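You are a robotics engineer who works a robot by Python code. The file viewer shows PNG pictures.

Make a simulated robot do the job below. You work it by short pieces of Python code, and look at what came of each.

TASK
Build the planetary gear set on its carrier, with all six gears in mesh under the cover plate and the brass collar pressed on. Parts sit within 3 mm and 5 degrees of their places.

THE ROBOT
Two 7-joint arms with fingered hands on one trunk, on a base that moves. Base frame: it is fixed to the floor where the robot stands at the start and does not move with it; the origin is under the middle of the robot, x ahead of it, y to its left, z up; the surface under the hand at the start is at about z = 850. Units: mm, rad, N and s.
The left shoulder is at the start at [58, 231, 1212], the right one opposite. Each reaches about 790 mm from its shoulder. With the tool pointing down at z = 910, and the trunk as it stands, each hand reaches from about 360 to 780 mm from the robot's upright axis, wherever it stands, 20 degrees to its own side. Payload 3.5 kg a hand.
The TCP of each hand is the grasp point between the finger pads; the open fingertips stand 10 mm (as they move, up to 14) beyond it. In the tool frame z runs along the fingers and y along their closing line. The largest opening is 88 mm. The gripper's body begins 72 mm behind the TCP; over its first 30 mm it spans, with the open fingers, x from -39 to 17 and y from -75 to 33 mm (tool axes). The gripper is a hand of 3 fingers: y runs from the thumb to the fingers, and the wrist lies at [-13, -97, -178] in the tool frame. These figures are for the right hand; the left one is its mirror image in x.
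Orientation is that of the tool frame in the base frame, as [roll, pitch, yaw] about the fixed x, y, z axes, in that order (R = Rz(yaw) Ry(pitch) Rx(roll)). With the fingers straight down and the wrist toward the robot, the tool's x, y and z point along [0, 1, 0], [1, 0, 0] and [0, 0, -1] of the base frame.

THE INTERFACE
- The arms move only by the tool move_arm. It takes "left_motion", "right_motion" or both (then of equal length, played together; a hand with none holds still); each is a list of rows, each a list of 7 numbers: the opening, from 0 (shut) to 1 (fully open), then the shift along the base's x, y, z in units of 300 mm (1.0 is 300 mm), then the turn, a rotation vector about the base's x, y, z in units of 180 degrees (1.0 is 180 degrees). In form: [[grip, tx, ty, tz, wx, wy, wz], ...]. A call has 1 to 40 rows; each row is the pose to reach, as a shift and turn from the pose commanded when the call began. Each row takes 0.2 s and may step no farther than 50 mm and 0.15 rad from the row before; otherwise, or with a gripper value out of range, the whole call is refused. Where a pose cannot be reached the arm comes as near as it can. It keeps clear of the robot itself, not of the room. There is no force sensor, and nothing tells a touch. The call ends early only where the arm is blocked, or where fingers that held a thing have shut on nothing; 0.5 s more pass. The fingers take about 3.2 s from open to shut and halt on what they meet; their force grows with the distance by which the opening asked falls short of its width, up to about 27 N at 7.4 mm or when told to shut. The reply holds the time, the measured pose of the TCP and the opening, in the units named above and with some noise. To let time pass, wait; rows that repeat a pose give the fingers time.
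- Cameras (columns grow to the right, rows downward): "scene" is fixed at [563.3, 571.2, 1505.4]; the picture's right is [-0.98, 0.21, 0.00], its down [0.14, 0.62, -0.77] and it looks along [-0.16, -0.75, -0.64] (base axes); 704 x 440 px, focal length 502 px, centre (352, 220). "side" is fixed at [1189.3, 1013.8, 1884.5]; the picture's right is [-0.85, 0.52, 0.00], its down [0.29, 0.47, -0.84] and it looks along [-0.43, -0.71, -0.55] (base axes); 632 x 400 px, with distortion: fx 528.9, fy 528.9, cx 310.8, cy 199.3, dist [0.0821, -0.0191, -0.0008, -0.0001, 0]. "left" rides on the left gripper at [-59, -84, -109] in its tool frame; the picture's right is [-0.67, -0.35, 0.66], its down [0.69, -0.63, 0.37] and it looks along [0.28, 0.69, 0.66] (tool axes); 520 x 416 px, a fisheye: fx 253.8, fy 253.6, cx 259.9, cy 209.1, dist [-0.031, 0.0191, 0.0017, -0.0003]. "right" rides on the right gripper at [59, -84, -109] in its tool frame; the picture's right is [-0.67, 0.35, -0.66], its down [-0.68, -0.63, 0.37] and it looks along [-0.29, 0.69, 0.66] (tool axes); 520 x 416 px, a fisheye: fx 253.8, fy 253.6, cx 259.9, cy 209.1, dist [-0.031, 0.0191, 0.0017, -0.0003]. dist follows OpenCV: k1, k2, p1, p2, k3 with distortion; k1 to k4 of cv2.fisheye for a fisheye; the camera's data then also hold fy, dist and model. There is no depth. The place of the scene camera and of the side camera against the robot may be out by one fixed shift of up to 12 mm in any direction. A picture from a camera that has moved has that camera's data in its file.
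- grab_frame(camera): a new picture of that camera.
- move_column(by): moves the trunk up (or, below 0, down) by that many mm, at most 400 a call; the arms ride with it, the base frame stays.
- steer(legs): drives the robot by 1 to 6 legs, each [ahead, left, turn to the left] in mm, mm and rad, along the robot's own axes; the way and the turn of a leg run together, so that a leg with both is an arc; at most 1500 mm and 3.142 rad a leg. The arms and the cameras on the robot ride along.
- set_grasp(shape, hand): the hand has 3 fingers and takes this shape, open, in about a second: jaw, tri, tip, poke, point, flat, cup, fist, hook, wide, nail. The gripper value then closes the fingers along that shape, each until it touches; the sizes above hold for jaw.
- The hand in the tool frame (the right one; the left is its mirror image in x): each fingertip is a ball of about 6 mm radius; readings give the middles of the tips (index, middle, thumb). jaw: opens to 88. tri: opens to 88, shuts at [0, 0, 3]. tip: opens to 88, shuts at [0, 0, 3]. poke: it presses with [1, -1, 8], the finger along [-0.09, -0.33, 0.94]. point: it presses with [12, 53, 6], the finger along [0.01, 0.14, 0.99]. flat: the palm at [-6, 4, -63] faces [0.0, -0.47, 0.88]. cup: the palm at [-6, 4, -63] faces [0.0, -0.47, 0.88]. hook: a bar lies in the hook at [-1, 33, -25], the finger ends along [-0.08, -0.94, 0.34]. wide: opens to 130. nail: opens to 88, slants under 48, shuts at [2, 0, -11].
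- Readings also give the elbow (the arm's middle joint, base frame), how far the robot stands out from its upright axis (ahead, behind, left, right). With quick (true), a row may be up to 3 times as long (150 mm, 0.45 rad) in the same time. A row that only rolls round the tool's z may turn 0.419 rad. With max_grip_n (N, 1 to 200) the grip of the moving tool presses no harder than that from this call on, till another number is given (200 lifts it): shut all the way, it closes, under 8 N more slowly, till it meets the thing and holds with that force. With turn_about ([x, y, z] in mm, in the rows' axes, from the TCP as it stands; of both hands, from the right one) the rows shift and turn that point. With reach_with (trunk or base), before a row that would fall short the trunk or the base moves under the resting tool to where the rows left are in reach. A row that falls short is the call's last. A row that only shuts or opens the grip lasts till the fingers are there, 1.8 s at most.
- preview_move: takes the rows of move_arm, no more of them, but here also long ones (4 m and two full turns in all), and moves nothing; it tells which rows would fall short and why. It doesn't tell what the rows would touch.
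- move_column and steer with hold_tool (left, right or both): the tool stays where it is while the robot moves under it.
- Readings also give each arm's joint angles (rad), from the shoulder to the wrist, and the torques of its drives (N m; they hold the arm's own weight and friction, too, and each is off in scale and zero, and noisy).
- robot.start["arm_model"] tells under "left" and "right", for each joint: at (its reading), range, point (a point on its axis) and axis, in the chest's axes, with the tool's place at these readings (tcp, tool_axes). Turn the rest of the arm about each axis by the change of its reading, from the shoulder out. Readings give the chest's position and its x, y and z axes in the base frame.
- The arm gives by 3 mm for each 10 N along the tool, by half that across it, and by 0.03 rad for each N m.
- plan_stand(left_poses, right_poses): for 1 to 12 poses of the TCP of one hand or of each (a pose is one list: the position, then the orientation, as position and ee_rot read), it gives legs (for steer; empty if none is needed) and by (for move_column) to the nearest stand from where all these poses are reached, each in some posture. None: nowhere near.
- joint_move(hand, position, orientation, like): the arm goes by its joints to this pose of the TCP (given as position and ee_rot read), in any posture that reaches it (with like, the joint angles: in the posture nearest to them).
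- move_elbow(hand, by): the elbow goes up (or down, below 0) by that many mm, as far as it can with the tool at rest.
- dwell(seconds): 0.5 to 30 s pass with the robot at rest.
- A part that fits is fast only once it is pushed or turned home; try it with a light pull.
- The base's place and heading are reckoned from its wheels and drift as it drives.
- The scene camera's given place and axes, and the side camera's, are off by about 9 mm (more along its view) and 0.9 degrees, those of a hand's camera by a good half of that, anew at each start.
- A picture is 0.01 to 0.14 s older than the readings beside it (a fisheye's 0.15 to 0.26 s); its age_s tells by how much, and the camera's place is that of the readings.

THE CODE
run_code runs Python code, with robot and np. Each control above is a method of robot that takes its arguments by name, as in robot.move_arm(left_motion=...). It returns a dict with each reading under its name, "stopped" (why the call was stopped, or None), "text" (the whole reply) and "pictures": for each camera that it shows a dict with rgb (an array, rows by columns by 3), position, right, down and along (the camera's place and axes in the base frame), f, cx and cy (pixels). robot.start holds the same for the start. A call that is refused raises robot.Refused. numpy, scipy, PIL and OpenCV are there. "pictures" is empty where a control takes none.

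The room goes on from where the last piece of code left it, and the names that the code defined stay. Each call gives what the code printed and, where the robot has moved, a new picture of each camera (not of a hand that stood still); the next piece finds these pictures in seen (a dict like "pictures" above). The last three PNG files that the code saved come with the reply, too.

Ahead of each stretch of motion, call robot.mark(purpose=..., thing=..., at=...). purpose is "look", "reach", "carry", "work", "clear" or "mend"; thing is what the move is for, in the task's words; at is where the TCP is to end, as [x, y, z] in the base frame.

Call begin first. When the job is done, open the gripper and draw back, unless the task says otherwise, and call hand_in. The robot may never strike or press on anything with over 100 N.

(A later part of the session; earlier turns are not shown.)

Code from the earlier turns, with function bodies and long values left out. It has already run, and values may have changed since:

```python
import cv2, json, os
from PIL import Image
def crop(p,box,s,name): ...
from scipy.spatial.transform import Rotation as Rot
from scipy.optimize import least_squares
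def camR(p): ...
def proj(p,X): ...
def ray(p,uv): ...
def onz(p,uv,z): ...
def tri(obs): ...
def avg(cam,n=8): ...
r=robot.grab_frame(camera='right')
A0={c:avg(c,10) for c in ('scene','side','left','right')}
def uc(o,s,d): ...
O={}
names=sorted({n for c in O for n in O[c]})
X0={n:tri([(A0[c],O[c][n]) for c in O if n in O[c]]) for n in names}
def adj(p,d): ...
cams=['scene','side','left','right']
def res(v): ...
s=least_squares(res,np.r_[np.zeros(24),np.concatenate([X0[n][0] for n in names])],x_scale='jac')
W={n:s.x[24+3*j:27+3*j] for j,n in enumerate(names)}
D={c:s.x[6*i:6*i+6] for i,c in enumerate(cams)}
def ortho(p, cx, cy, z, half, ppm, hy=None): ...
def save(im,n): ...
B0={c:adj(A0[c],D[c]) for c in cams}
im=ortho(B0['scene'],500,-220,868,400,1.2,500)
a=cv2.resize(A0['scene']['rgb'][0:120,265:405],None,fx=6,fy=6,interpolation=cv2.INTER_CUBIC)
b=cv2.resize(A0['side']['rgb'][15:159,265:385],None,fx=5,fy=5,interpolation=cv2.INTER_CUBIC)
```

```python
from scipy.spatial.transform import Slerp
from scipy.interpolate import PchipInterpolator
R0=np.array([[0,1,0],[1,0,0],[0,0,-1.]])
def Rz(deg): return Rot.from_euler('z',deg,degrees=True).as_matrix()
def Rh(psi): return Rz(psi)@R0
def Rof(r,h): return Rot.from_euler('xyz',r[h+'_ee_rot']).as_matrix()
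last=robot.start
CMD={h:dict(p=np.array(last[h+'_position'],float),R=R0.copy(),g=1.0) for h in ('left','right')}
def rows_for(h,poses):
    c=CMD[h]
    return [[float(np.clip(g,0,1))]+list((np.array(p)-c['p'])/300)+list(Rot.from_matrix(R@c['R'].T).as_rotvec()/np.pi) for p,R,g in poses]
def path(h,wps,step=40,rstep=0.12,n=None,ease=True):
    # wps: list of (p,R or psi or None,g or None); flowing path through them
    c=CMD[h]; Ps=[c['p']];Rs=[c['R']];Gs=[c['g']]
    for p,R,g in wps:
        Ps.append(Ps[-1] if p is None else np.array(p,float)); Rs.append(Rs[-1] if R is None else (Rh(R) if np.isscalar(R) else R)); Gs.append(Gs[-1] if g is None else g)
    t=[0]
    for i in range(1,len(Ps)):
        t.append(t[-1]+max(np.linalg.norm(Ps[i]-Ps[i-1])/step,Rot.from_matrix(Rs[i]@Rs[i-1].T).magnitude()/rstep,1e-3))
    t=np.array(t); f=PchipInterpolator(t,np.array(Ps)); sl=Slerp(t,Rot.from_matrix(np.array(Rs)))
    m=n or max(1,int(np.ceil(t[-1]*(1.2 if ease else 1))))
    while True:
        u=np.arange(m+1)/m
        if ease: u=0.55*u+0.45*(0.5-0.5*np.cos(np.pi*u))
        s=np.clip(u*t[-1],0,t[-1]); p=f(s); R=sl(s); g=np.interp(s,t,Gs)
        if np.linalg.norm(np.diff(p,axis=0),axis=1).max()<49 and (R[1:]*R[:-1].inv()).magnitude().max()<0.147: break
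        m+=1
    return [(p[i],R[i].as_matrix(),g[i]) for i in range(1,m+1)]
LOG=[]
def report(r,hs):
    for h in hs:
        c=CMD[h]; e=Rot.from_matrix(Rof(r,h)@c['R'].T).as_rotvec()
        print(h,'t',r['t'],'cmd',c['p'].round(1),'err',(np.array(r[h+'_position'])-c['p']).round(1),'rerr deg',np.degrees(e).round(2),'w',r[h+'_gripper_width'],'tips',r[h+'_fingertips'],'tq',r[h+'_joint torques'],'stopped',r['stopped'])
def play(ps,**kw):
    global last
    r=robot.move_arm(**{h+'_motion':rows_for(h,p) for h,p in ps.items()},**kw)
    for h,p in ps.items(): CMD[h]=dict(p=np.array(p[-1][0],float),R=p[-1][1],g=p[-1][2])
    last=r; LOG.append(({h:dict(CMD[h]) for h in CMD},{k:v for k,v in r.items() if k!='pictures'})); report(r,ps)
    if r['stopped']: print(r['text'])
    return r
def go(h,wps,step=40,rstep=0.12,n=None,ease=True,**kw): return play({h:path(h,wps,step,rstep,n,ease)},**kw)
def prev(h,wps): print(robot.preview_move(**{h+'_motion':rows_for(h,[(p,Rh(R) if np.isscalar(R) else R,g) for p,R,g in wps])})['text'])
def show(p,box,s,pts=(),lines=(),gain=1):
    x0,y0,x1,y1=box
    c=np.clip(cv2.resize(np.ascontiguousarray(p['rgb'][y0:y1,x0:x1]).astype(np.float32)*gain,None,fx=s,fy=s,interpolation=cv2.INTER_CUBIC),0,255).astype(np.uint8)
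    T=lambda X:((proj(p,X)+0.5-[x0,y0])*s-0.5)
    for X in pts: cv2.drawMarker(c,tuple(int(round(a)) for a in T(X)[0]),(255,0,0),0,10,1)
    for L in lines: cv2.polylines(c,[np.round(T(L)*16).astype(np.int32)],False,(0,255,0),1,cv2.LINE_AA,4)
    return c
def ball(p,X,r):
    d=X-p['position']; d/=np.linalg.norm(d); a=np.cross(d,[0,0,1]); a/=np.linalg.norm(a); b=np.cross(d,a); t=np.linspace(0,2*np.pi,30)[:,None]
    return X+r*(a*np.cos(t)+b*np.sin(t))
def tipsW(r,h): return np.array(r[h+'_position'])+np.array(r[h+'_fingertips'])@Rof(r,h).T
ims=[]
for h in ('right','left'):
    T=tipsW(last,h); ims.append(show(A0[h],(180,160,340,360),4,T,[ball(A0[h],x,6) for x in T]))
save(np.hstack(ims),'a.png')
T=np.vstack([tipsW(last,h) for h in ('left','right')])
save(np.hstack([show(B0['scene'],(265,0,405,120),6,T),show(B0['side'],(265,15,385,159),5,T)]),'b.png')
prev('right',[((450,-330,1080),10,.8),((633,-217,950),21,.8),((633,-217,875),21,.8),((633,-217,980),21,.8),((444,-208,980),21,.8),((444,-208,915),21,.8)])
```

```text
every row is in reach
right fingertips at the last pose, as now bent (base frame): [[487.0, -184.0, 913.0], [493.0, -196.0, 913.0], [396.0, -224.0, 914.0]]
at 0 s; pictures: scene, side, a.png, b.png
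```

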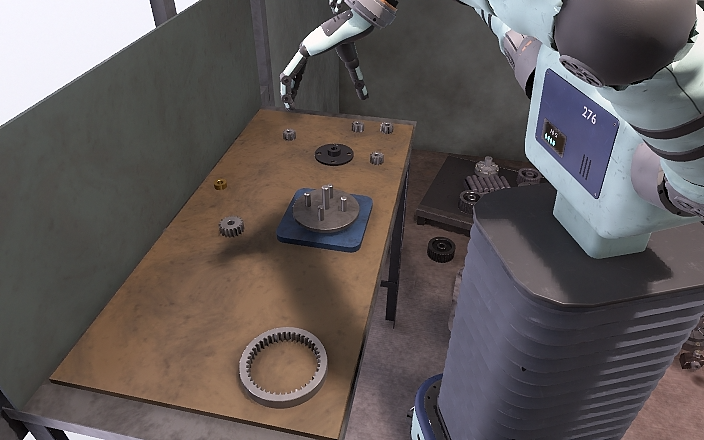

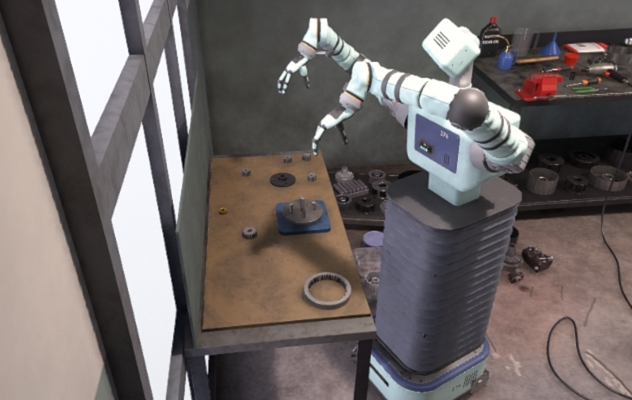

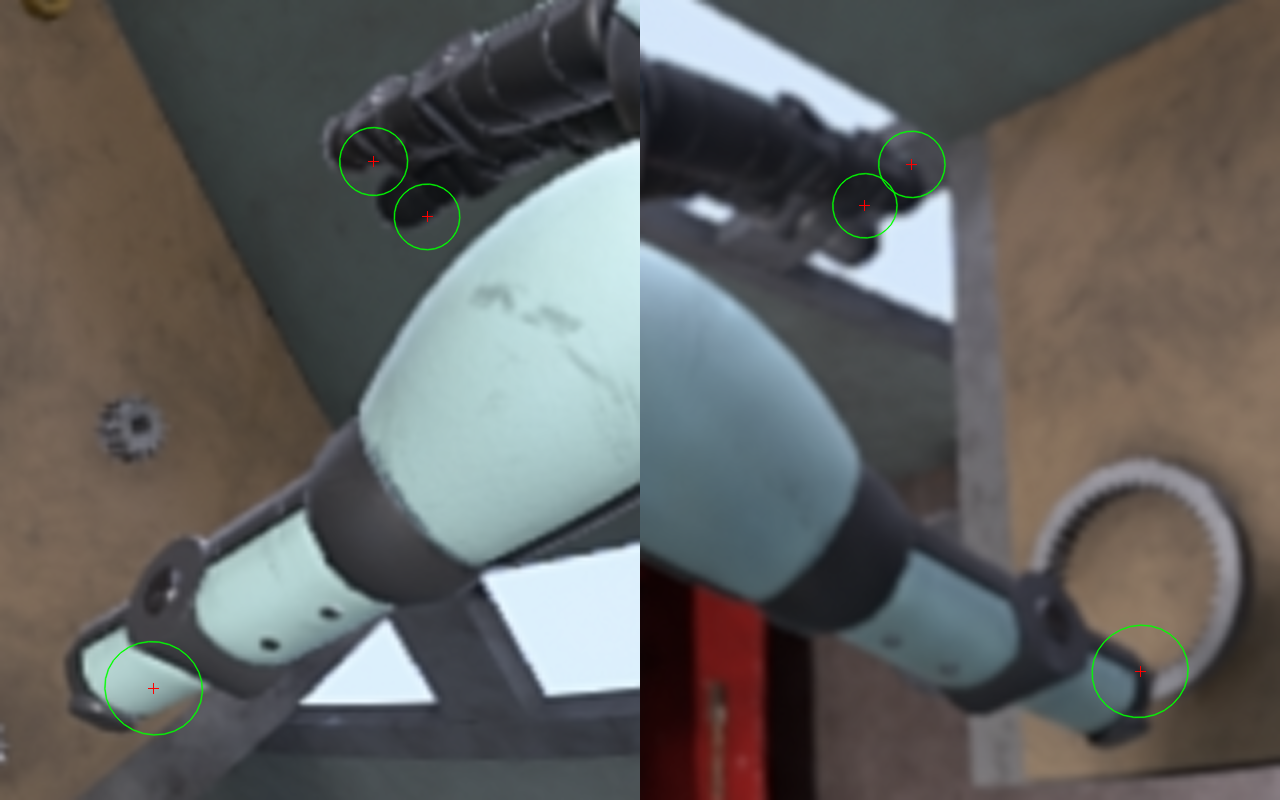

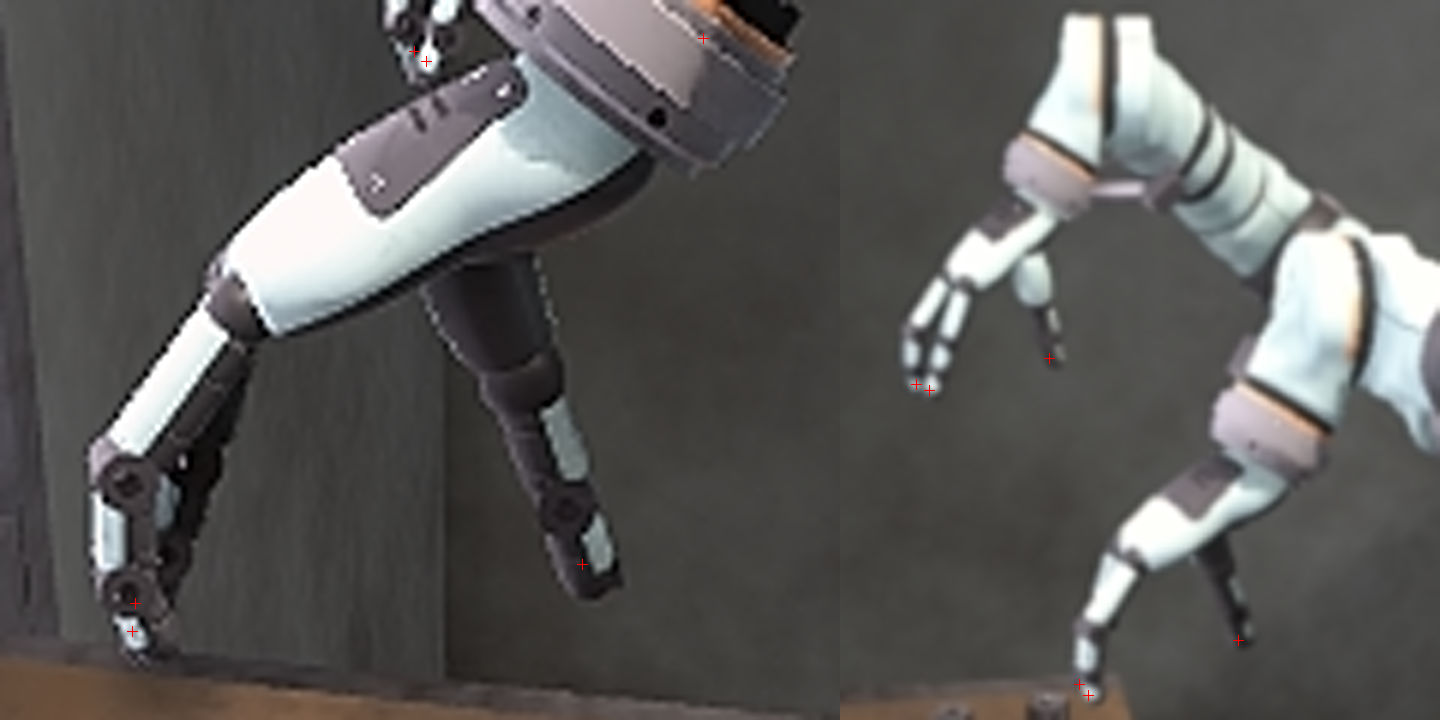

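```python
V=[]  # stored views
def snap(h='right',n=4,tag=''):
    q=avg(h,n); q['hand']=h; q['tp']=np.array(last[h+'_position'],float); q['tR']=Rof(last,h); q['cmd']=dict(CMD[h]); q['tips']=np.array(last[h+'_fingertips']); q['tag']=tag
    q['joints']=last[h+'_joint angles']; q['chest']=(last['chest position'],last['chest axes'])
    V.append(q); print('view',len(V)-1,tag,'cam in tool',(q['tR'].T@(q['position']-q['tp'])).round(2),q['sd'].round(2)); return q
snap('right',tag='start'); snap('left',tag='start')
robot.mark(purpose='reach',thing='sun gear',at=[633,-217,880])
go('right',[((440,-330,1050),10,.85)]); snap(tag='way')
go('right',[((545,-255,995),18,.8),((625,-220,945),21,.8)]); snap(tag='above sun')
print(last['text'])
```

```text
view 0 start cam in tool [  59.07  -82.5  -108.15] [0. 0. 0.]
view 1 start cam in tool [ -57.59  -85.56 -110.44] [0. 0. 0.]
right t 2.9 cmd [ 440. -330. 1050.] err [-1.7  2.3 -1.2] rerr deg [ 0.14 -0.13 -0.19] w 75.9 tips [[4.2, 43.7, 2.8], [-9.5, 42.9, 2.7], [0.2, -43.6, 2.9]] tq [6.15, 6.31, 5.28, -2.43, -0.11, 0.29, 0.03] stopped None
view 2 way cam in tool [  58.03  -82.88 -110.2 ] [0. 0. 0.]
right t 4.3 cmd [ 625. -220.  945.] err [-81.1 -31.7  52.9] rerr deg [ 0.03 -0.09 -3.28] w 72.4 tips [[5.2, 41.6, 2.9], [-8.7, 40.6, 2.3], [-0.6, -42.2, 2.7]] tq [10.4, -0.83, 4.94, -2.4, -0.12, 0.39, 0.06] stopped None
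view 3 above sun cam in tool [  58.45  -82.25 -108.93] [0. 0. 0.]
t: 4.3
left_position: [465.3, -27.6, 1222.0]
left_ee_rot: [-3.139, -0.001, 1.572]
left_gripper_width: 87.6
left_shape: jaw
left_fingertips: [[-3.7, 48.9, 2.1], [9.0, 51.0, 2.4], [0.5, -50.5, 0.9]]
left_joint angles: [2.3, 0.714, -1.506, 1.674, 2.121, -1.698, 1.977]
left_joint torques: [11.56, 4.44, 3.33, -3.93, -0.2, -0.21, -0.09]
left_elbow: [291.4, 263.3, 1401.8]
right_position: [543.9, -251.7, 997.9]
right_ee_rot: [3.14, 0.0, 1.88]
right_gripper_width: 72.4
right_shape: jaw
right_fingertips: [[5.2, 41.6, 2.9], [-8.7, 40.6, 2.3], [-0.6, -42.2, 2.7]]
right_joint angles: [-1.15, 2.552, 1.016, 1.691, 1.689, -0.559, 0.815]
right_joint torques: [10.4, -0.83, 4.94, -2.4, -0.12, 0.39, 0.06]
right_elbow: [232.0, -421.9, 1306.1]
right hand out of reach, approached as far as the arm can: row 5 (row 5: joint 1, 2 at its end (1 is at the shoulder); short by 18.0 mm and 0.017 rad)
right joints allow a turn about the tool's z of: [0.0, 0.0]
trunk travel left (down, up): [-261.0, 194.0]
robot x, y, heading: [2.2, 2.9, 0.002]
stands out: [608.0, 230.0, 319.0, 505.0]
chest position: [3.6, -2.4, 1184.3]
chest axes: [[0.9946, 0.0001, -0.1039], [0.0, 1.0, 0.0015], [0.1039, -0.0015, 0.9946]]
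at 4 s; pictures: scene, right, side
```

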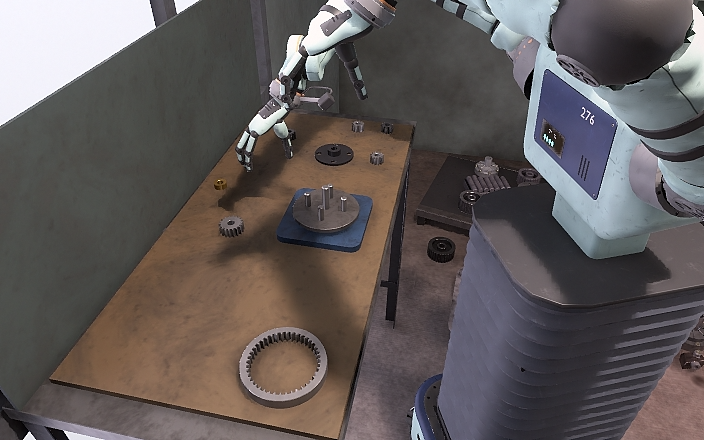

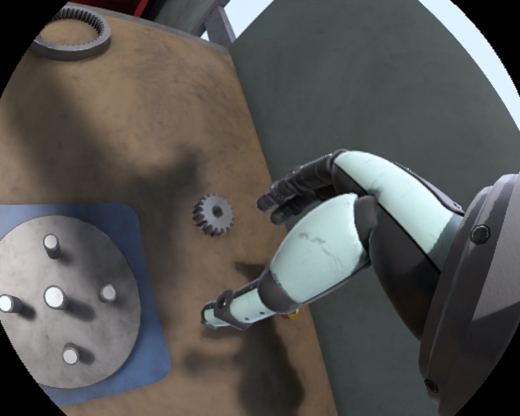

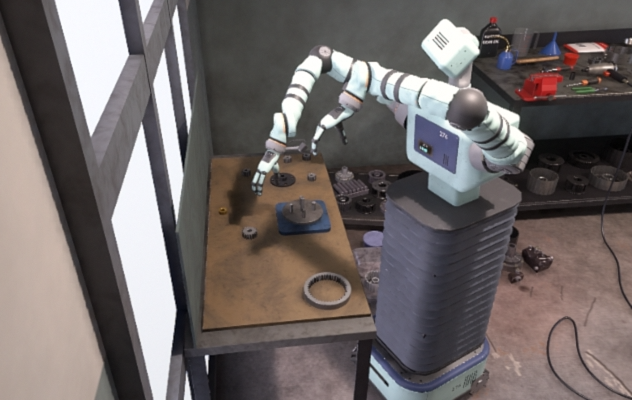

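```python
AM=robot.start['arm_model']
def fk(h,q,chest=None):
    m=AM[h]; R=np.eye(3); t=np.zeros(3); pts=[]; axs=[]
    for i in range(7):
        p=np.array(m['point'][i]); a=np.array(m['axis'][i]); a=a/np.linalg.norm(a)
        pts.append(R@p+t); axs.append(R@a)
        Ri=Rot.from_rotvec(a*(q[i]-m['at'][i])).as_matrix()
        t=t+R@(p-Ri@p); R=R@Ri
    cp,ca=chest or (last['chest position'],last['chest axes']); C=np.array(ca).T; cp=np.array(cp)
    return cp+C@(R@np.array(m['tcp'])+t), C@R@np.array(m['tool_axes']).T, cp+np.array(pts)@C.T, np.array(axs)@C.T
print(fk('right',last['right_joint angles'])[:3])
def ik(h,p,R,q0,chest=None,it=60):
    q=np.array(q0,float); lo,hi=np.array(AM[h]['range']).T
    for _ in range(it):
        P,Q,pts,axs=fk(h,q,chest)
        e=np.r_[(np.array(p)-P)/300,Rot.from_matrix(R@Q.T).as_rotvec()]
        if np.linalg.norm(e)<1e-3: break
        J=np.vstack([np.cross(axs,P-pts).T/300,axs.T])
        d=J.T@np.linalg.solve(J@J.T+1e-3*np.eye(6),e); d*=min(1,0.4/np.abs(d).max())
        q=np.clip(q+d,lo,hi)
    return q,np.linalg.norm(e),pts[3]
rng=np.random.default_rng(0)
def sols(h,p,R,n=40,chest=None):
    lo,hi=np.array(AM[h]['range']).T; S=[]
    for _ in range(n):
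        q,e,el=ik(h,p,R,rng.uniform(lo,hi),chest)
        if e<2e-3: S.append((min((q-lo).min(),(hi-q).min()),q,el))
    return sorted(S,key=lambda s:s[2][2])
for m,q,el in sols('right',(625,-220,945),Rh(21),80): print(round(m,2),q.round(2),el.round())
print(robot.preview_move(right_motion=[[.82,0,0,0,0,0,0]])['text'])
print(robot.preview_move(right_motion=[[.82,.27,.1,-.18,0,0,0]])['text'])
```

```text
(array([ 542.065, -250.889,  999.745]), array([[-0.305,  0.952,  0.003],
       [ 0.952,  0.305, -0.002],
       [-0.002,  0.002, -1.   ]]), array([[  41.132, -173.398, 1181.43 ],
       [  24.266, -237.269, 1194.466],
       [  80.334, -297.484, 1231.893],
       [ 233.455, -424.868, 1306.511],
       [ 317.675, -394.415, 1272.198],
       [ 453.15 , -292.27 , 1177.341],
       [ 484.785, -282.282, 1133.502]]))
0.57 [ 0.87  0.17  0.23  1.39  0.88 -1.88  0.28] [ 285. -260.  989.]
0.5 [ 0.89  0.1   0.33  1.4   0.81 -1.9   0.22] [ 286. -240.  989.]
0.5 [ 0.89  0.1   0.34  1.4   0.8  -1.91  0.21] [ 286. -239.  989.]
0.0 [0.86 0.2  0.2  1.39 2.86 1.87 2.25] [ 285. -267.  989.]
0.48 [ 0.9   0.08  0.37  1.4   0.78 -1.91  0.19] [ 287. -233.  990.]
0.47 [ 0.9   0.07  0.38  1.4   0.77 -1.91  0.18] [ 287. -230.  990.]
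0.45 [ 0.91  0.05  0.4   1.4   0.75 -1.92  0.17] [ 287. -226.  991.]
0.69 [ 0.85  0.29  0.09  1.39  0.99 -1.82  0.36] [ 284. -290.  993.]
0.38 [ 0.95 -0.03  0.52  1.4   0.65 -1.93  0.08] [ 289. -203.  996.]
0.75 [ 0.85  0.34  0.02  1.39  1.04 -1.79  0.4 ] [ 283. -304.  997.]
0.36 [ 0.95 -0.04  0.54  1.4   0.63 -1.93  0.06] [ 290. -199.  997.]
0.34 [ 0.96 -0.04  0.55  1.4   2.52  1.93  1.95] [ 290. -198.  997.]
0.35 [ 0.96 -0.05  0.55  1.4   0.62 -1.93  0.06] [ 290. -197.  998.]
0.35 [ 0.96 -0.05  0.56  1.4   2.51  1.93  1.94] [ 290. -195.  998.]
0.32 [ 0.98 -0.08  0.61  1.4   0.58 -1.93  0.01] [ 291. -187. 1001.]
0.28 [ 1.01 -0.12  0.68  1.4   2.42  1.92  1.86] [ 292. -176. 1007.]
0.28 [ 1.01 -0.12  0.69  1.4   0.51 -1.92 -0.05] [ 293. -175. 1007.]
0.26 [ 1.03 -0.14  0.73  1.41  2.38  1.92  1.83] [ 293. -168. 1011.]
0.89 [ 0.86  0.49 -0.17  1.39  1.15 -1.67  0.49] [ 284. -340. 1014.]
0.22 [ 1.07 -0.18  0.81  1.41  2.33  1.9   1.78] [ 295. -156. 1018.]
0.93 [ 0.87  0.53 -0.21  1.39  1.17 -1.64  0.5 ] [ 284. -348. 1019.]
0.0 [ 0.88  0.59 -0.3   1.4  -2.86  1.58  2.73] [ 284. -362. 1030.]
0.0 [ 0.88  0.59 -0.3   1.4  -2.86  1.58  2.73] [ 284. -362. 1030.]
0.0 [ 0.88  0.59 -0.3   1.4  -2.86  1.58  2.73] [ 284. -362. 1030.]
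0.0 [ 0.88  0.59 -0.3   1.4  -2.86  1.58  2.73] [ 284. -362. 1030.]
0.01 [ 0.88  0.6  -0.31  1.4  -2.85  1.58  2.74] [ 285. -363. 1031.]
0.14 [ 1.18 -0.26  1.04  1.41  0.23 -1.85 -0.3 ] [ 300. -129. 1041.]
0.05 [ 0.96  0.77 -0.57  1.4  -2.6   1.39  2.95] [ 288. -395. 1068.]
0.0 [ 0.99  0.81 -0.65  1.4  -2.54  1.34  3.  ] [ 289. -401. 1080.]
0.0 [ 0.99  0.81 -0.65  1.4  -2.54  1.34  3.  ] [ 289. -401. 1080.]
0.0 [ 0.99  0.81 -0.65  1.4  -2.54  1.34  3.  ] [ 289. -401. 1080.]
0.07 [ 1.38 -0.33  1.38  1.42  2.06  1.73  1.54] [ 308. -100. 1082.]
1.1 [ 1.2   0.97 -1.05  1.41  1.47 -1.07  0.66] [ 297. -420. 1141.]
0.0 [ 1.25  0.99 -1.16  1.41 -2.18  1.   -3.  ] [ 299. -420. 1156.]
0.0 [ 1.26  0.99 -1.16  1.41 -2.18  1.   -3.  ] [ 299. -420. 1156.]
0.0 [ 1.26  0.99 -1.16  1.41 -2.18  1.   -3.  ] [ 299. -420. 1156.]
1.1 [ 1.32  1.01 -1.27  1.42  1.52 -0.93  0.68] [ 301. -420. 1171.]
0.13 [ 1.8  -0.27  2.07  1.41  1.85  1.39  1.38] [ 325.  -84. 1179.]
1.02 [ 1.48  1.04 -1.54  1.42  1.59 -0.77  0.68] [ 307. -414. 1206.]
0.22 [ 1.65  1.02 -1.82  1.42 -1.78  0.6  -2.79] [ 313. -400. 1239.]
0.23 [ 1.69  1.01 -1.88  1.42 -1.74  0.56 -2.77] [ 314. -396. 1247.]
0.24 [ 1.71  1.   -1.92  1.42 -1.71  0.54 -2.76] [ 315. -393. 1251.]
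0.0 [ 2.04 -0.06  2.57  1.4  -0.87 -1.05 -1.28] [ 335. -113. 1255.]
0.0 [ 2.04 -0.06  2.57  1.4  -0.87 -1.05 -1.28] [ 335. -113. 1255.]
0.6 [ 1.74  1.   -1.96  1.41  1.72 -0.51  0.64] [ 316. -390. 1256.]
0.25 [ 1.85  0.95 -2.16  1.41 -1.5   0.38 -2.75] [ 321. -372. 1277.]
0.17 [ 1.94  0.88 -2.34  1.41 -1.25  0.27 -2.83] [ 325. -352. 1295.]
every row is in reach
right fingertips at the last pose, as now bent (base frame): [[581.0, -236.0, 992.0], [586.0, -249.0, 992.0], [504.0, -266.0, 992.0]]
right hand would fall short: row 1 (row 1: joint 1, 2 at its end (1 is at the shoulder); short by 101.0 mm and 0.0 rad; another posture of the arm reaches the last pose; with reach_with the robot looks for a place from which the rows are in reach)
right fingertips at the last pose, as now bent (base frame): [[662.0, -206.0, 938.0], [667.0, -219.0, 938.0], [585.0, -236.0, 938.0]]
at 4 s; pictures: scene, side
```

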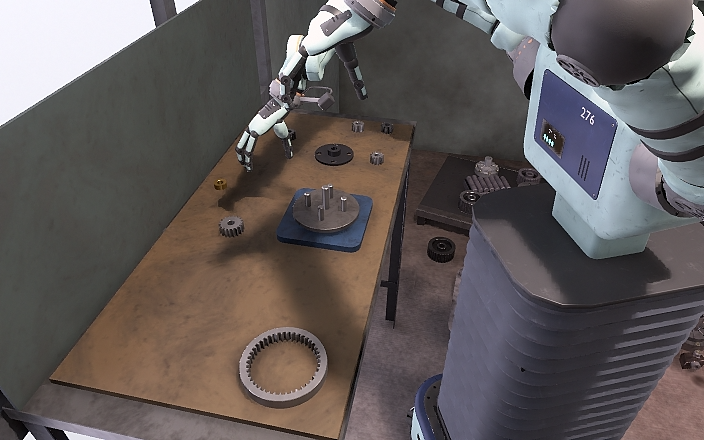

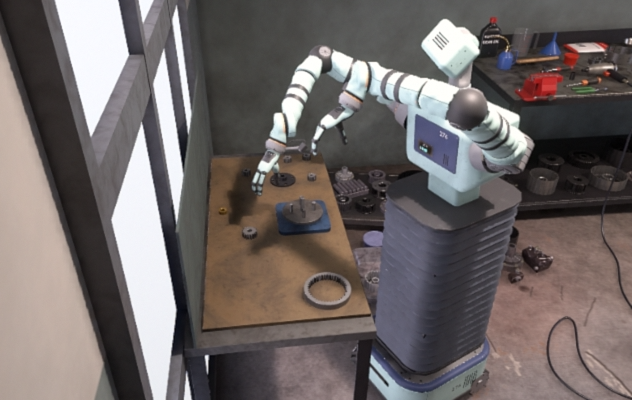

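```python
qc=np.array(last['right_joint angles'])
nw=np.array([.914,-.406]); dw=nw@[700,-385]
def simj(h,q0,q1):
    Ps=[];Ws=[]
    for s in np.linspace(0,1,21):
        P,R,pts,_=fk(h,q0+(q1-q0)*s); Ps.append(P)
        Q=np.vstack([P+R@[0,60,10],P+R@[0,-55,10],P+R@[70,-90,-109],pts[5]]); Ws.append([(dw-Q[:,:2]@nw).min(),Q[:,2].min()])
    Ps=np.array(Ps); a,b=Ps[0],Ps[-1]; u=np.clip((Ps-a)@(b-a)/max(1e-6,(b-a)@(b-a)),0,1)
    return np.linalg.norm(Ps-(a+u[:,None]*(b-a)),axis=1).max(),np.min(Ws,0),Ps
for tgt in [(590,-235,1000),(560,-230,1050),(600,-200,980)]:
    print(tgt)
    S=[s for s in sols('right',tgt,Rh(21),120) if s[0]>0.15 and s[1][5]<0 and s[1][1]>0.1 and s[1][4]>0]
    for m,q,el in S[::2]:
        d,w,Ps=simj('right',qc,q); print(round(m,2),q.round(2),el.round(),'dev',round(d),'wall,z',w.round(),'mid',Ps[10].round())
# wall top height
print(tri([(B0['scene'],(178,13)),(B0['side'],(197,62))]))
```

```text
(590, -235, 1000)
0.57 [ 0.88  0.17  0.31  1.61  1.06 -2.23  0.47] [ 287. -259.  991.] dev 443 wall,z [ 58. 940.] mid [ 417. -663. 1102.]
0.65 [ 0.86  0.25  0.21  1.61  1.14 -2.18  0.53] [ 285. -283.  992.] dev 429 wall,z [ 58. 942.] mid [ 423. -651. 1096.]
0.91 [ 0.89  0.77 -0.33  1.61  1.42 -1.71  0.72] [ 274. -405. 1057.] dev 361 wall,z [ 61. 964.] mid [ 464. -592. 1086.]
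0.89 [ 1.08  1.05 -0.78  1.62  1.53 -1.33  0.76] [ 272. -446. 1137.] dev 332 wall,z [ 60. 976.] mid [ 485. -565. 1086.]
0.88 [ 1.5   1.2  -1.44  1.63  1.62 -0.91  0.76] [ 276. -448. 1230.] dev 320 wall,z [ 57. 975.] mid [ 496. -551. 1075.]
0.54 [ 1.9   1.16 -2.03  1.63  1.74 -0.57  0.7 ] [ 282. -417. 1300.] dev 316 wall,z [ 57. 957.] mid [ 502. -538. 1044.]
0.45 [ 1.96  1.13 -2.12  1.63  1.77 -0.51  0.68] [ 284. -410. 1311.] dev 315 wall,z [ 57. 953.] mid [ 503. -533. 1037.]
(560, -230, 1050)
0.32 [ 0.91  0.23  0.26  1.75  1.36 -2.54  0.8 ] [ 295. -273. 1003.] dev 403 wall,z [ 72. 975.] mid [ 415. -617. 1098.]
0.76 [ 0.94  0.88 -0.35  1.75  1.58 -1.83  0.9 ] [ 273. -426. 1087.] dev 328 wall,z [ 74. 990.] mid [ 466. -552. 1099.]
0.76 [ 0.95  0.9  -0.38  1.76  1.58 -1.8   0.9 ] [ 272. -430. 1093.] dev 325 wall,z [ 74. 990.] mid [ 468. -549. 1099.]
0.75 [ 1.01  1.01 -0.52  1.76  1.6  -1.65  0.9 ] [ 268. -446. 1121.] dev 315 wall,z [ 73. 990.] mid [ 476. -540. 1101.]
0.75 [ 1.06  1.07 -0.61  1.76  1.62 -1.57  0.89] [ 266. -453. 1138.] dev 311 wall,z [ 73. 990.] mid [ 480. -535. 1102.]
0.75 [ 1.16  1.16 -0.8   1.77  1.64 -1.41  0.88] [ 262. -462. 1172.] dev 303 wall,z [ 72. 990.] mid [ 486. -528. 1103.]
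0.73 [ 1.67  1.31 -1.53  1.78  1.7  -0.96  0.84] [ 255. -457. 1271.] dev 298 wall,z [ 68. 990.] mid [ 496. -520. 1095.]
0.73 [ 1.84  1.3  -1.76  1.78  1.73 -0.84  0.82] [ 254. -448. 1297.] dev 299 wall,z [ 67. 990.] mid [ 498. -518. 1088.]
(600, -200, 980)
0.59 [ 0.86  0.19  0.16  1.56  1.01 -2.07  0.49] [ 283. -262.  987.] dev 439 wall,z [ 54. 914.] mid [ 423. -665. 1078.]
0.95 [ 0.89  0.62 -0.31  1.56  1.29 -1.73  0.72] [ 285. -369. 1036.] dev 380 wall,z [ 57. 934.] mid [ 457. -612. 1069.]
0.95 [ 0.93  0.73 -0.45  1.56  1.34 -1.62  0.75] [ 286. -389. 1058.] dev 367 wall,z [ 57. 940.] mid [ 466. -601. 1069.]
0.93 [ 1.36  1.07 -1.25  1.58  1.51 -1.04  0.84] [ 295. -429. 1189.] dev 330 wall,z [ 54. 954.] mid [ 494. -564. 1062.]
0.88 [ 1.65  1.09 -1.69  1.59  1.57 -0.77  0.85] [ 300. -416. 1249.] dev 325 wall,z [ 53. 948.] mid [ 501. -552. 1046.]
0.44 [ 1.93  1.01 -2.13  1.58  1.67 -0.48  0.83] [ 306. -382. 1303.] dev 318 wall,z [ 53. 931.] mid [ 508. -532. 1015.]
0.3 [ 2.01  0.97 -2.26  1.58  1.73 -0.38  0.79] [ 309. -367. 1318.] dev 316 wall,z [ 54. 923.] mid [ 510. -521. 1002.]
(array([ 659.756, -442.263, 1290.166]), [array([ -0.9, -40.7]), array([ 1.6, 23.8])])
at 4 s; pictures: none, as the robot has not moved
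```

```python
out=[]
for tgt in [(x,y,z) for x in (400,440,480,520) for y in (-300,-340,-380) for z in (1040,1090)]:
    for q0 in ([1.0,1.1,-0.6,1.9,1.7,-1.4,.8],[1.4,1.3,-1.1,1.9,1.7,-1.1,.8],[0.6,1.0,-0.2,1.9,1.7,-1.6,.8]):
        q,e,el=ik('right',tgt,Rh(18),q0)
        if e>2e-3: continue
        d,w,Ps=simj('right',qc,q); L=np.linalg.norm(np.diff(Ps,axis=0),axis=1).sum()+np.linalg.norm(np.array(tgt)-[625,-220,945])
        if d<175: out.append((round(L),tgt,q.round(2),el.round(),round(d),w.round()))
for o in sorted(out,key=lambda o:o[0])[:20]: print(o)
```

```text
(505, (400, -340, 1040), array([ 0.21,  2.09, -0.26,  2.26,  1.76, -0.63,  0.65]), array([  76., -504., 1327.]), 63, array([151., 990.]))
(535, (400, -340, 1090), array([ 0.42,  2.16, -0.34,  2.23,  2.04, -0.72,  0.51]), array([  59., -494., 1346.]), 58, array([151., 990.]))
(553, (400, -380, 1040), array([ 0.4 ,  2.14, -0.54,  2.19,  1.96, -0.54,  0.32]), array([  62., -500., 1336.]), 65, array([145., 990.]))
(564, (440, -380, 1040), array([ 0.28,  1.8 , -0.2 ,  2.04,  1.86, -0.94,  0.5 ]), array([  88., -532., 1249.]), 76, array([122., 990.]))
(564, (440, -380, 1090), array([ 0.35,  1.9 , -0.18,  2.01,  2.05, -1.  ,  0.46]), array([  84., -524., 1281.]), 60, array([124., 990.]))
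(566, (400, -300, 1040), array([ 0.46,  1.78, -0.3 ,  2.34,  1.65, -1.06,  0.95]), array([  98., -532., 1246.]), 112, array([140., 990.]))
(572, (400, -300, 1090), array([ 0.57,  1.86, -0.27,  2.31,  1.87, -1.12,  0.9 ]), array([  91., -526., 1275.]), 96, array([142., 990.]))
(581, (440, -340, 1040), array([ 0.47,  1.69, -0.31,  2.13,  1.75, -1.1 ,  0.73]), array([ 108., -534., 1222.]), 106, array([121., 990.]))
(584, (400, -380, 1090), array([ 0.59,  2.19, -0.58,  2.16,  2.19, -0.69,  0.25]), array([  45., -494., 1347.]), 61, array([144., 990.]))
(589, (440, -340, 1090), array([ 0.58,  1.75, -0.29,  2.1 ,  1.92, -1.2 ,  0.72]), array([ 107., -531., 1245.]), 89, array([122., 990.]))
(607, (440, -300, 1040), array([ 0.64,  1.58, -0.42,  2.2 ,  1.67, -1.25,  0.93]), array([ 135., -530., 1201.]), 144, array([121., 990.]))
(617, (440, -300, 1090), array([ 0.77,  1.63, -0.4 ,  2.17,  1.85, -1.35,  0.93]), array([ 137., -528., 1223.]), 128, array([121., 990.]))
(625, (400, -340, 1090), array([ 0.24,  1.43,  0.27,  2.22,  1.95, -1.65,  0.89]), array([ 100., -537., 1151.]), 93, array([133., 990.]))
(631, (400, -340, 1040), array([ 0.15,  1.34,  0.22,  2.25,  1.78, -1.58,  0.84]), array([  88., -533., 1119.]), 110, array([132., 990.]))
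(633, (400, -300, 1090), array([ 0.43,  1.42,  0.09,  2.3 ,  1.92, -1.7 ,  1.07]), array([ 128., -531., 1154.]), 119, array([134., 990.]))
(637, (400, -300, 1040), array([ 0.31,  1.33,  0.06,  2.33,  1.74, -1.63,  1.02]), array([ 116., -528., 1119.]), 137, array([134., 990.]))
(638, (480, -340, 1040), array([ 0.66,  1.51, -0.41,  1.99,  1.74, -1.26,  0.72]), array([ 146., -528., 1185.]), 145, array([101., 990.]))
(639, (400, -380, 1090), array([ 0.1 ,  1.43,  0.41,  2.13,  1.99, -1.63,  0.73]), array([  78., -539., 1149.]), 79, array([130., 990.]))
(643, (480, -380, 1040), array([ 0.55,  1.58, -0.34,  1.91,  1.82, -1.19,  0.54]), array([ 128., -532., 1195.]), 118, array([ 97., 990.]))
(644, (400, -380, 1040), array([ 0.03,  1.34,  0.35,  2.16,  1.83, -1.54,  0.67]), array([  67., -536., 1119.]), 96, array([128., 990.]))
at 4 s; pictures: none, as the robot has not moved
```

```python
def eul(R): return list(Rot.from_matrix(R).as_euler('xyz'))
def jm(h,p,R,like):
    global last
    r=robot.joint_move(hand=h,position=[float(a) for a in p],orientation=eul(R),like=[float(a) for a in like]); last=r
    CMD[h]['p']=np.array(p,float); CMD[h]['R']=R; report(r,[h]); print(r['text']); return r
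tgt=(440,-310,1045)
q,e,el=ik('right',tgt,Rh(18),[0.58,1.42,-0.25,2.18,1.7,-1.42,0.93]); d,w,_=simj('right',qc,q); print(q,e,el,d,w)
assert d<185
CMD['right']['g']=0.8
robot.mark(purpose='mend',thing='sun gear',at=list(tgt))
jm('right',tgt,Rh(18),q); snap(tag='way2')
ps=path('right',[((545,-255,1000),20,.8),((625,-220,945),21,.8)])
print(robot.preview_move(right_motion=rows_for('right',ps))['text'])
```

```text
[ 0.508  1.478 -0.202  2.178  1.718 -1.399  0.905] 3.072905863642699e-05 [ 133.426 -530.69  1168.501] 137.0593274652443 [120.505 989.627]
right t 7.0 cmd [ 440. -310. 1045.] err [0.1 0.7 0.3] rerr deg [ 0.25 -0.02 -0.23] w 72.4 tips [[5.2, 41.6, 2.9], [-8.7, 40.6, 2.3], [-0.6, -42.2, 2.7]] tq [6.18, 10.64, 5.93, -0.86, -0.13, 0.39, 0.01] stopped None
t: 7.0
left_position: [467.5, -26.9, 1222.1]
left_ee_rot: [-3.139, -0.001, 1.572]
left_gripper_width: 87.6
left_shape: jaw
left_fingertips: [[-3.7, 48.9, 2.1], [9.0, 51.0, 2.4], [0.5, -50.5, 0.9]]
left_joint angles: [2.29, 0.714, -1.499, 1.672, 2.117, -1.703, 1.977]
left_joint torques: [11.63, 3.61, 3.38, -4.14, -0.22, -0.26, -0.07]
left_elbow: [290.7, 266.4, 1402.1]
right_position: [440.1, -309.3, 1045.3]
right_ee_rot: [3.14, -0.004, 1.881]
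right_gripper_width: 72.4
right_shape: jaw
right_fingertips: [[5.2, 41.6, 2.9], [-8.7, 40.6, 2.3], [-0.6, -42.2, 2.7]]
right_joint angles: [0.527, 1.515, -0.236, 2.189, 1.717, -1.36, 0.911]
right_joint torques: [6.18, 10.64, 5.93, -0.86, -0.13, 0.39, 0.01]
right_elbow: [130.6, -530.6, 1182.1]
trunk travel left (down, up): [-261.0, 194.0]
robot x, y, heading: [2.2, 2.9, 0.002]
stands out: [531.0, 230.0, 319.0, 601.0]
chest position: [3.8, -0.6, 1184.4]
chest axes: [[0.9947, 0.0002, -0.103], [-0.0001, 1.0, 0.0015], [0.103, -0.0014, 0.9947]]
view 4 way2 cam in tool [  57.89  -83.38 -110.1 ] [0. 0. 0.]
every row is in reach
right fingertips at the last pose, as now bent (base frame): [[661.0, -201.0, 942.0], [667.0, -214.0, 942.0], [586.0, -235.0, 942.0]]
at 7 s; pictures: scene, right, side
```

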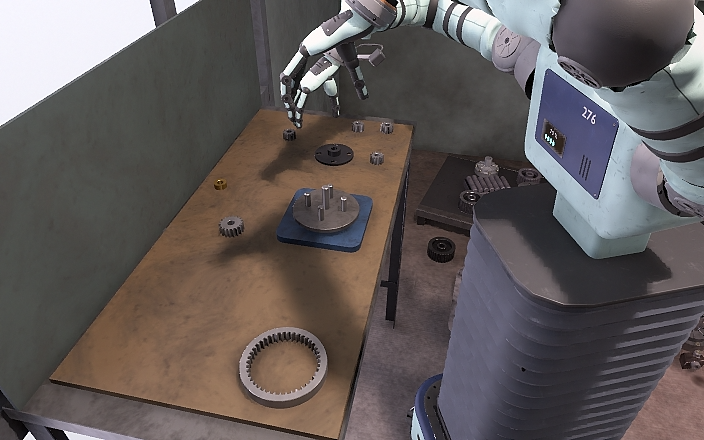

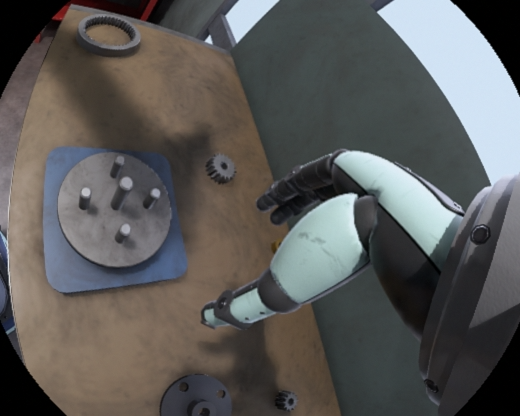

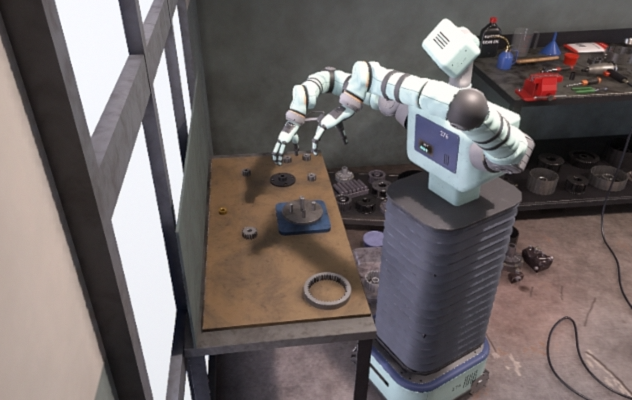

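```python
def play(ps,check=True,**kw):
    global last
    a={h+'_motion':rows_for(h,p) for h,p in ps.items()}
    if check:
        t=robot.preview_move(**a)['text']
        if 'every row is in reach' not in t: raise RuntimeError(t)
    r=robot.move_arm(**a,**kw)
    for h,p in ps.items(): CMD[h]=dict(p=np.array(p[-1][0],float),R=p[-1][1],g=p[-1][2])
    last=r; LOG.append(({h:dict(CMD[h]) for h in CMD},{k:v for k,v in r.items() if k!='pictures'})); report(r,ps)
    for h in ps: print('  q',r[h+'_joint angles'],'elbow',r[h+'_elbow'])
    if r['stopped'] or 'out of reach' in r['text'] or 'short' in r['text']:
        print(r['text']); raise RuntimeError('move ended early')
    return r
robot.mark(purpose='reach',thing='sun gear',at=[632,-217,880])
go('right',[((550,-252,995),20,.8),((631,-216,920),21,.8)]); snap(tag='above sun')
save(show(V[5],(130,170,330,350),6),'a.png')
save(show(V[3],(0,180,250,400),5),'b.png')
save(np.hstack([show(V[4],(30,130,250,416),3),show(V[2],(30,130,250,416),3)]),'c.png')
```

```text
right t 9.7 cmd [ 631. -216.  920.] err [ 0.  -0.7  1. ] rerr deg [ 0.02  0.11 -0.02] w 72.4 tips [[5.2, 41.6, 2.9], [-8.7, 40.6, 2.3], [-0.6, -42.2, 2.7]] tq [12.7, 7.74, 5.4, 2.38, -0.08, 0.39, 0.04] stopped None
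  q [0.972, 0.77, -0.651, 1.361, 1.311, -1.29, 0.581] elbow [286.3, -392.2, 1072.2]
view 5 above sun cam in tool [  58.49  -83.71 -109.11] [0. 0. 0.]
at 10 s; pictures: scene, right, side, a.png, b.png, c.png
```

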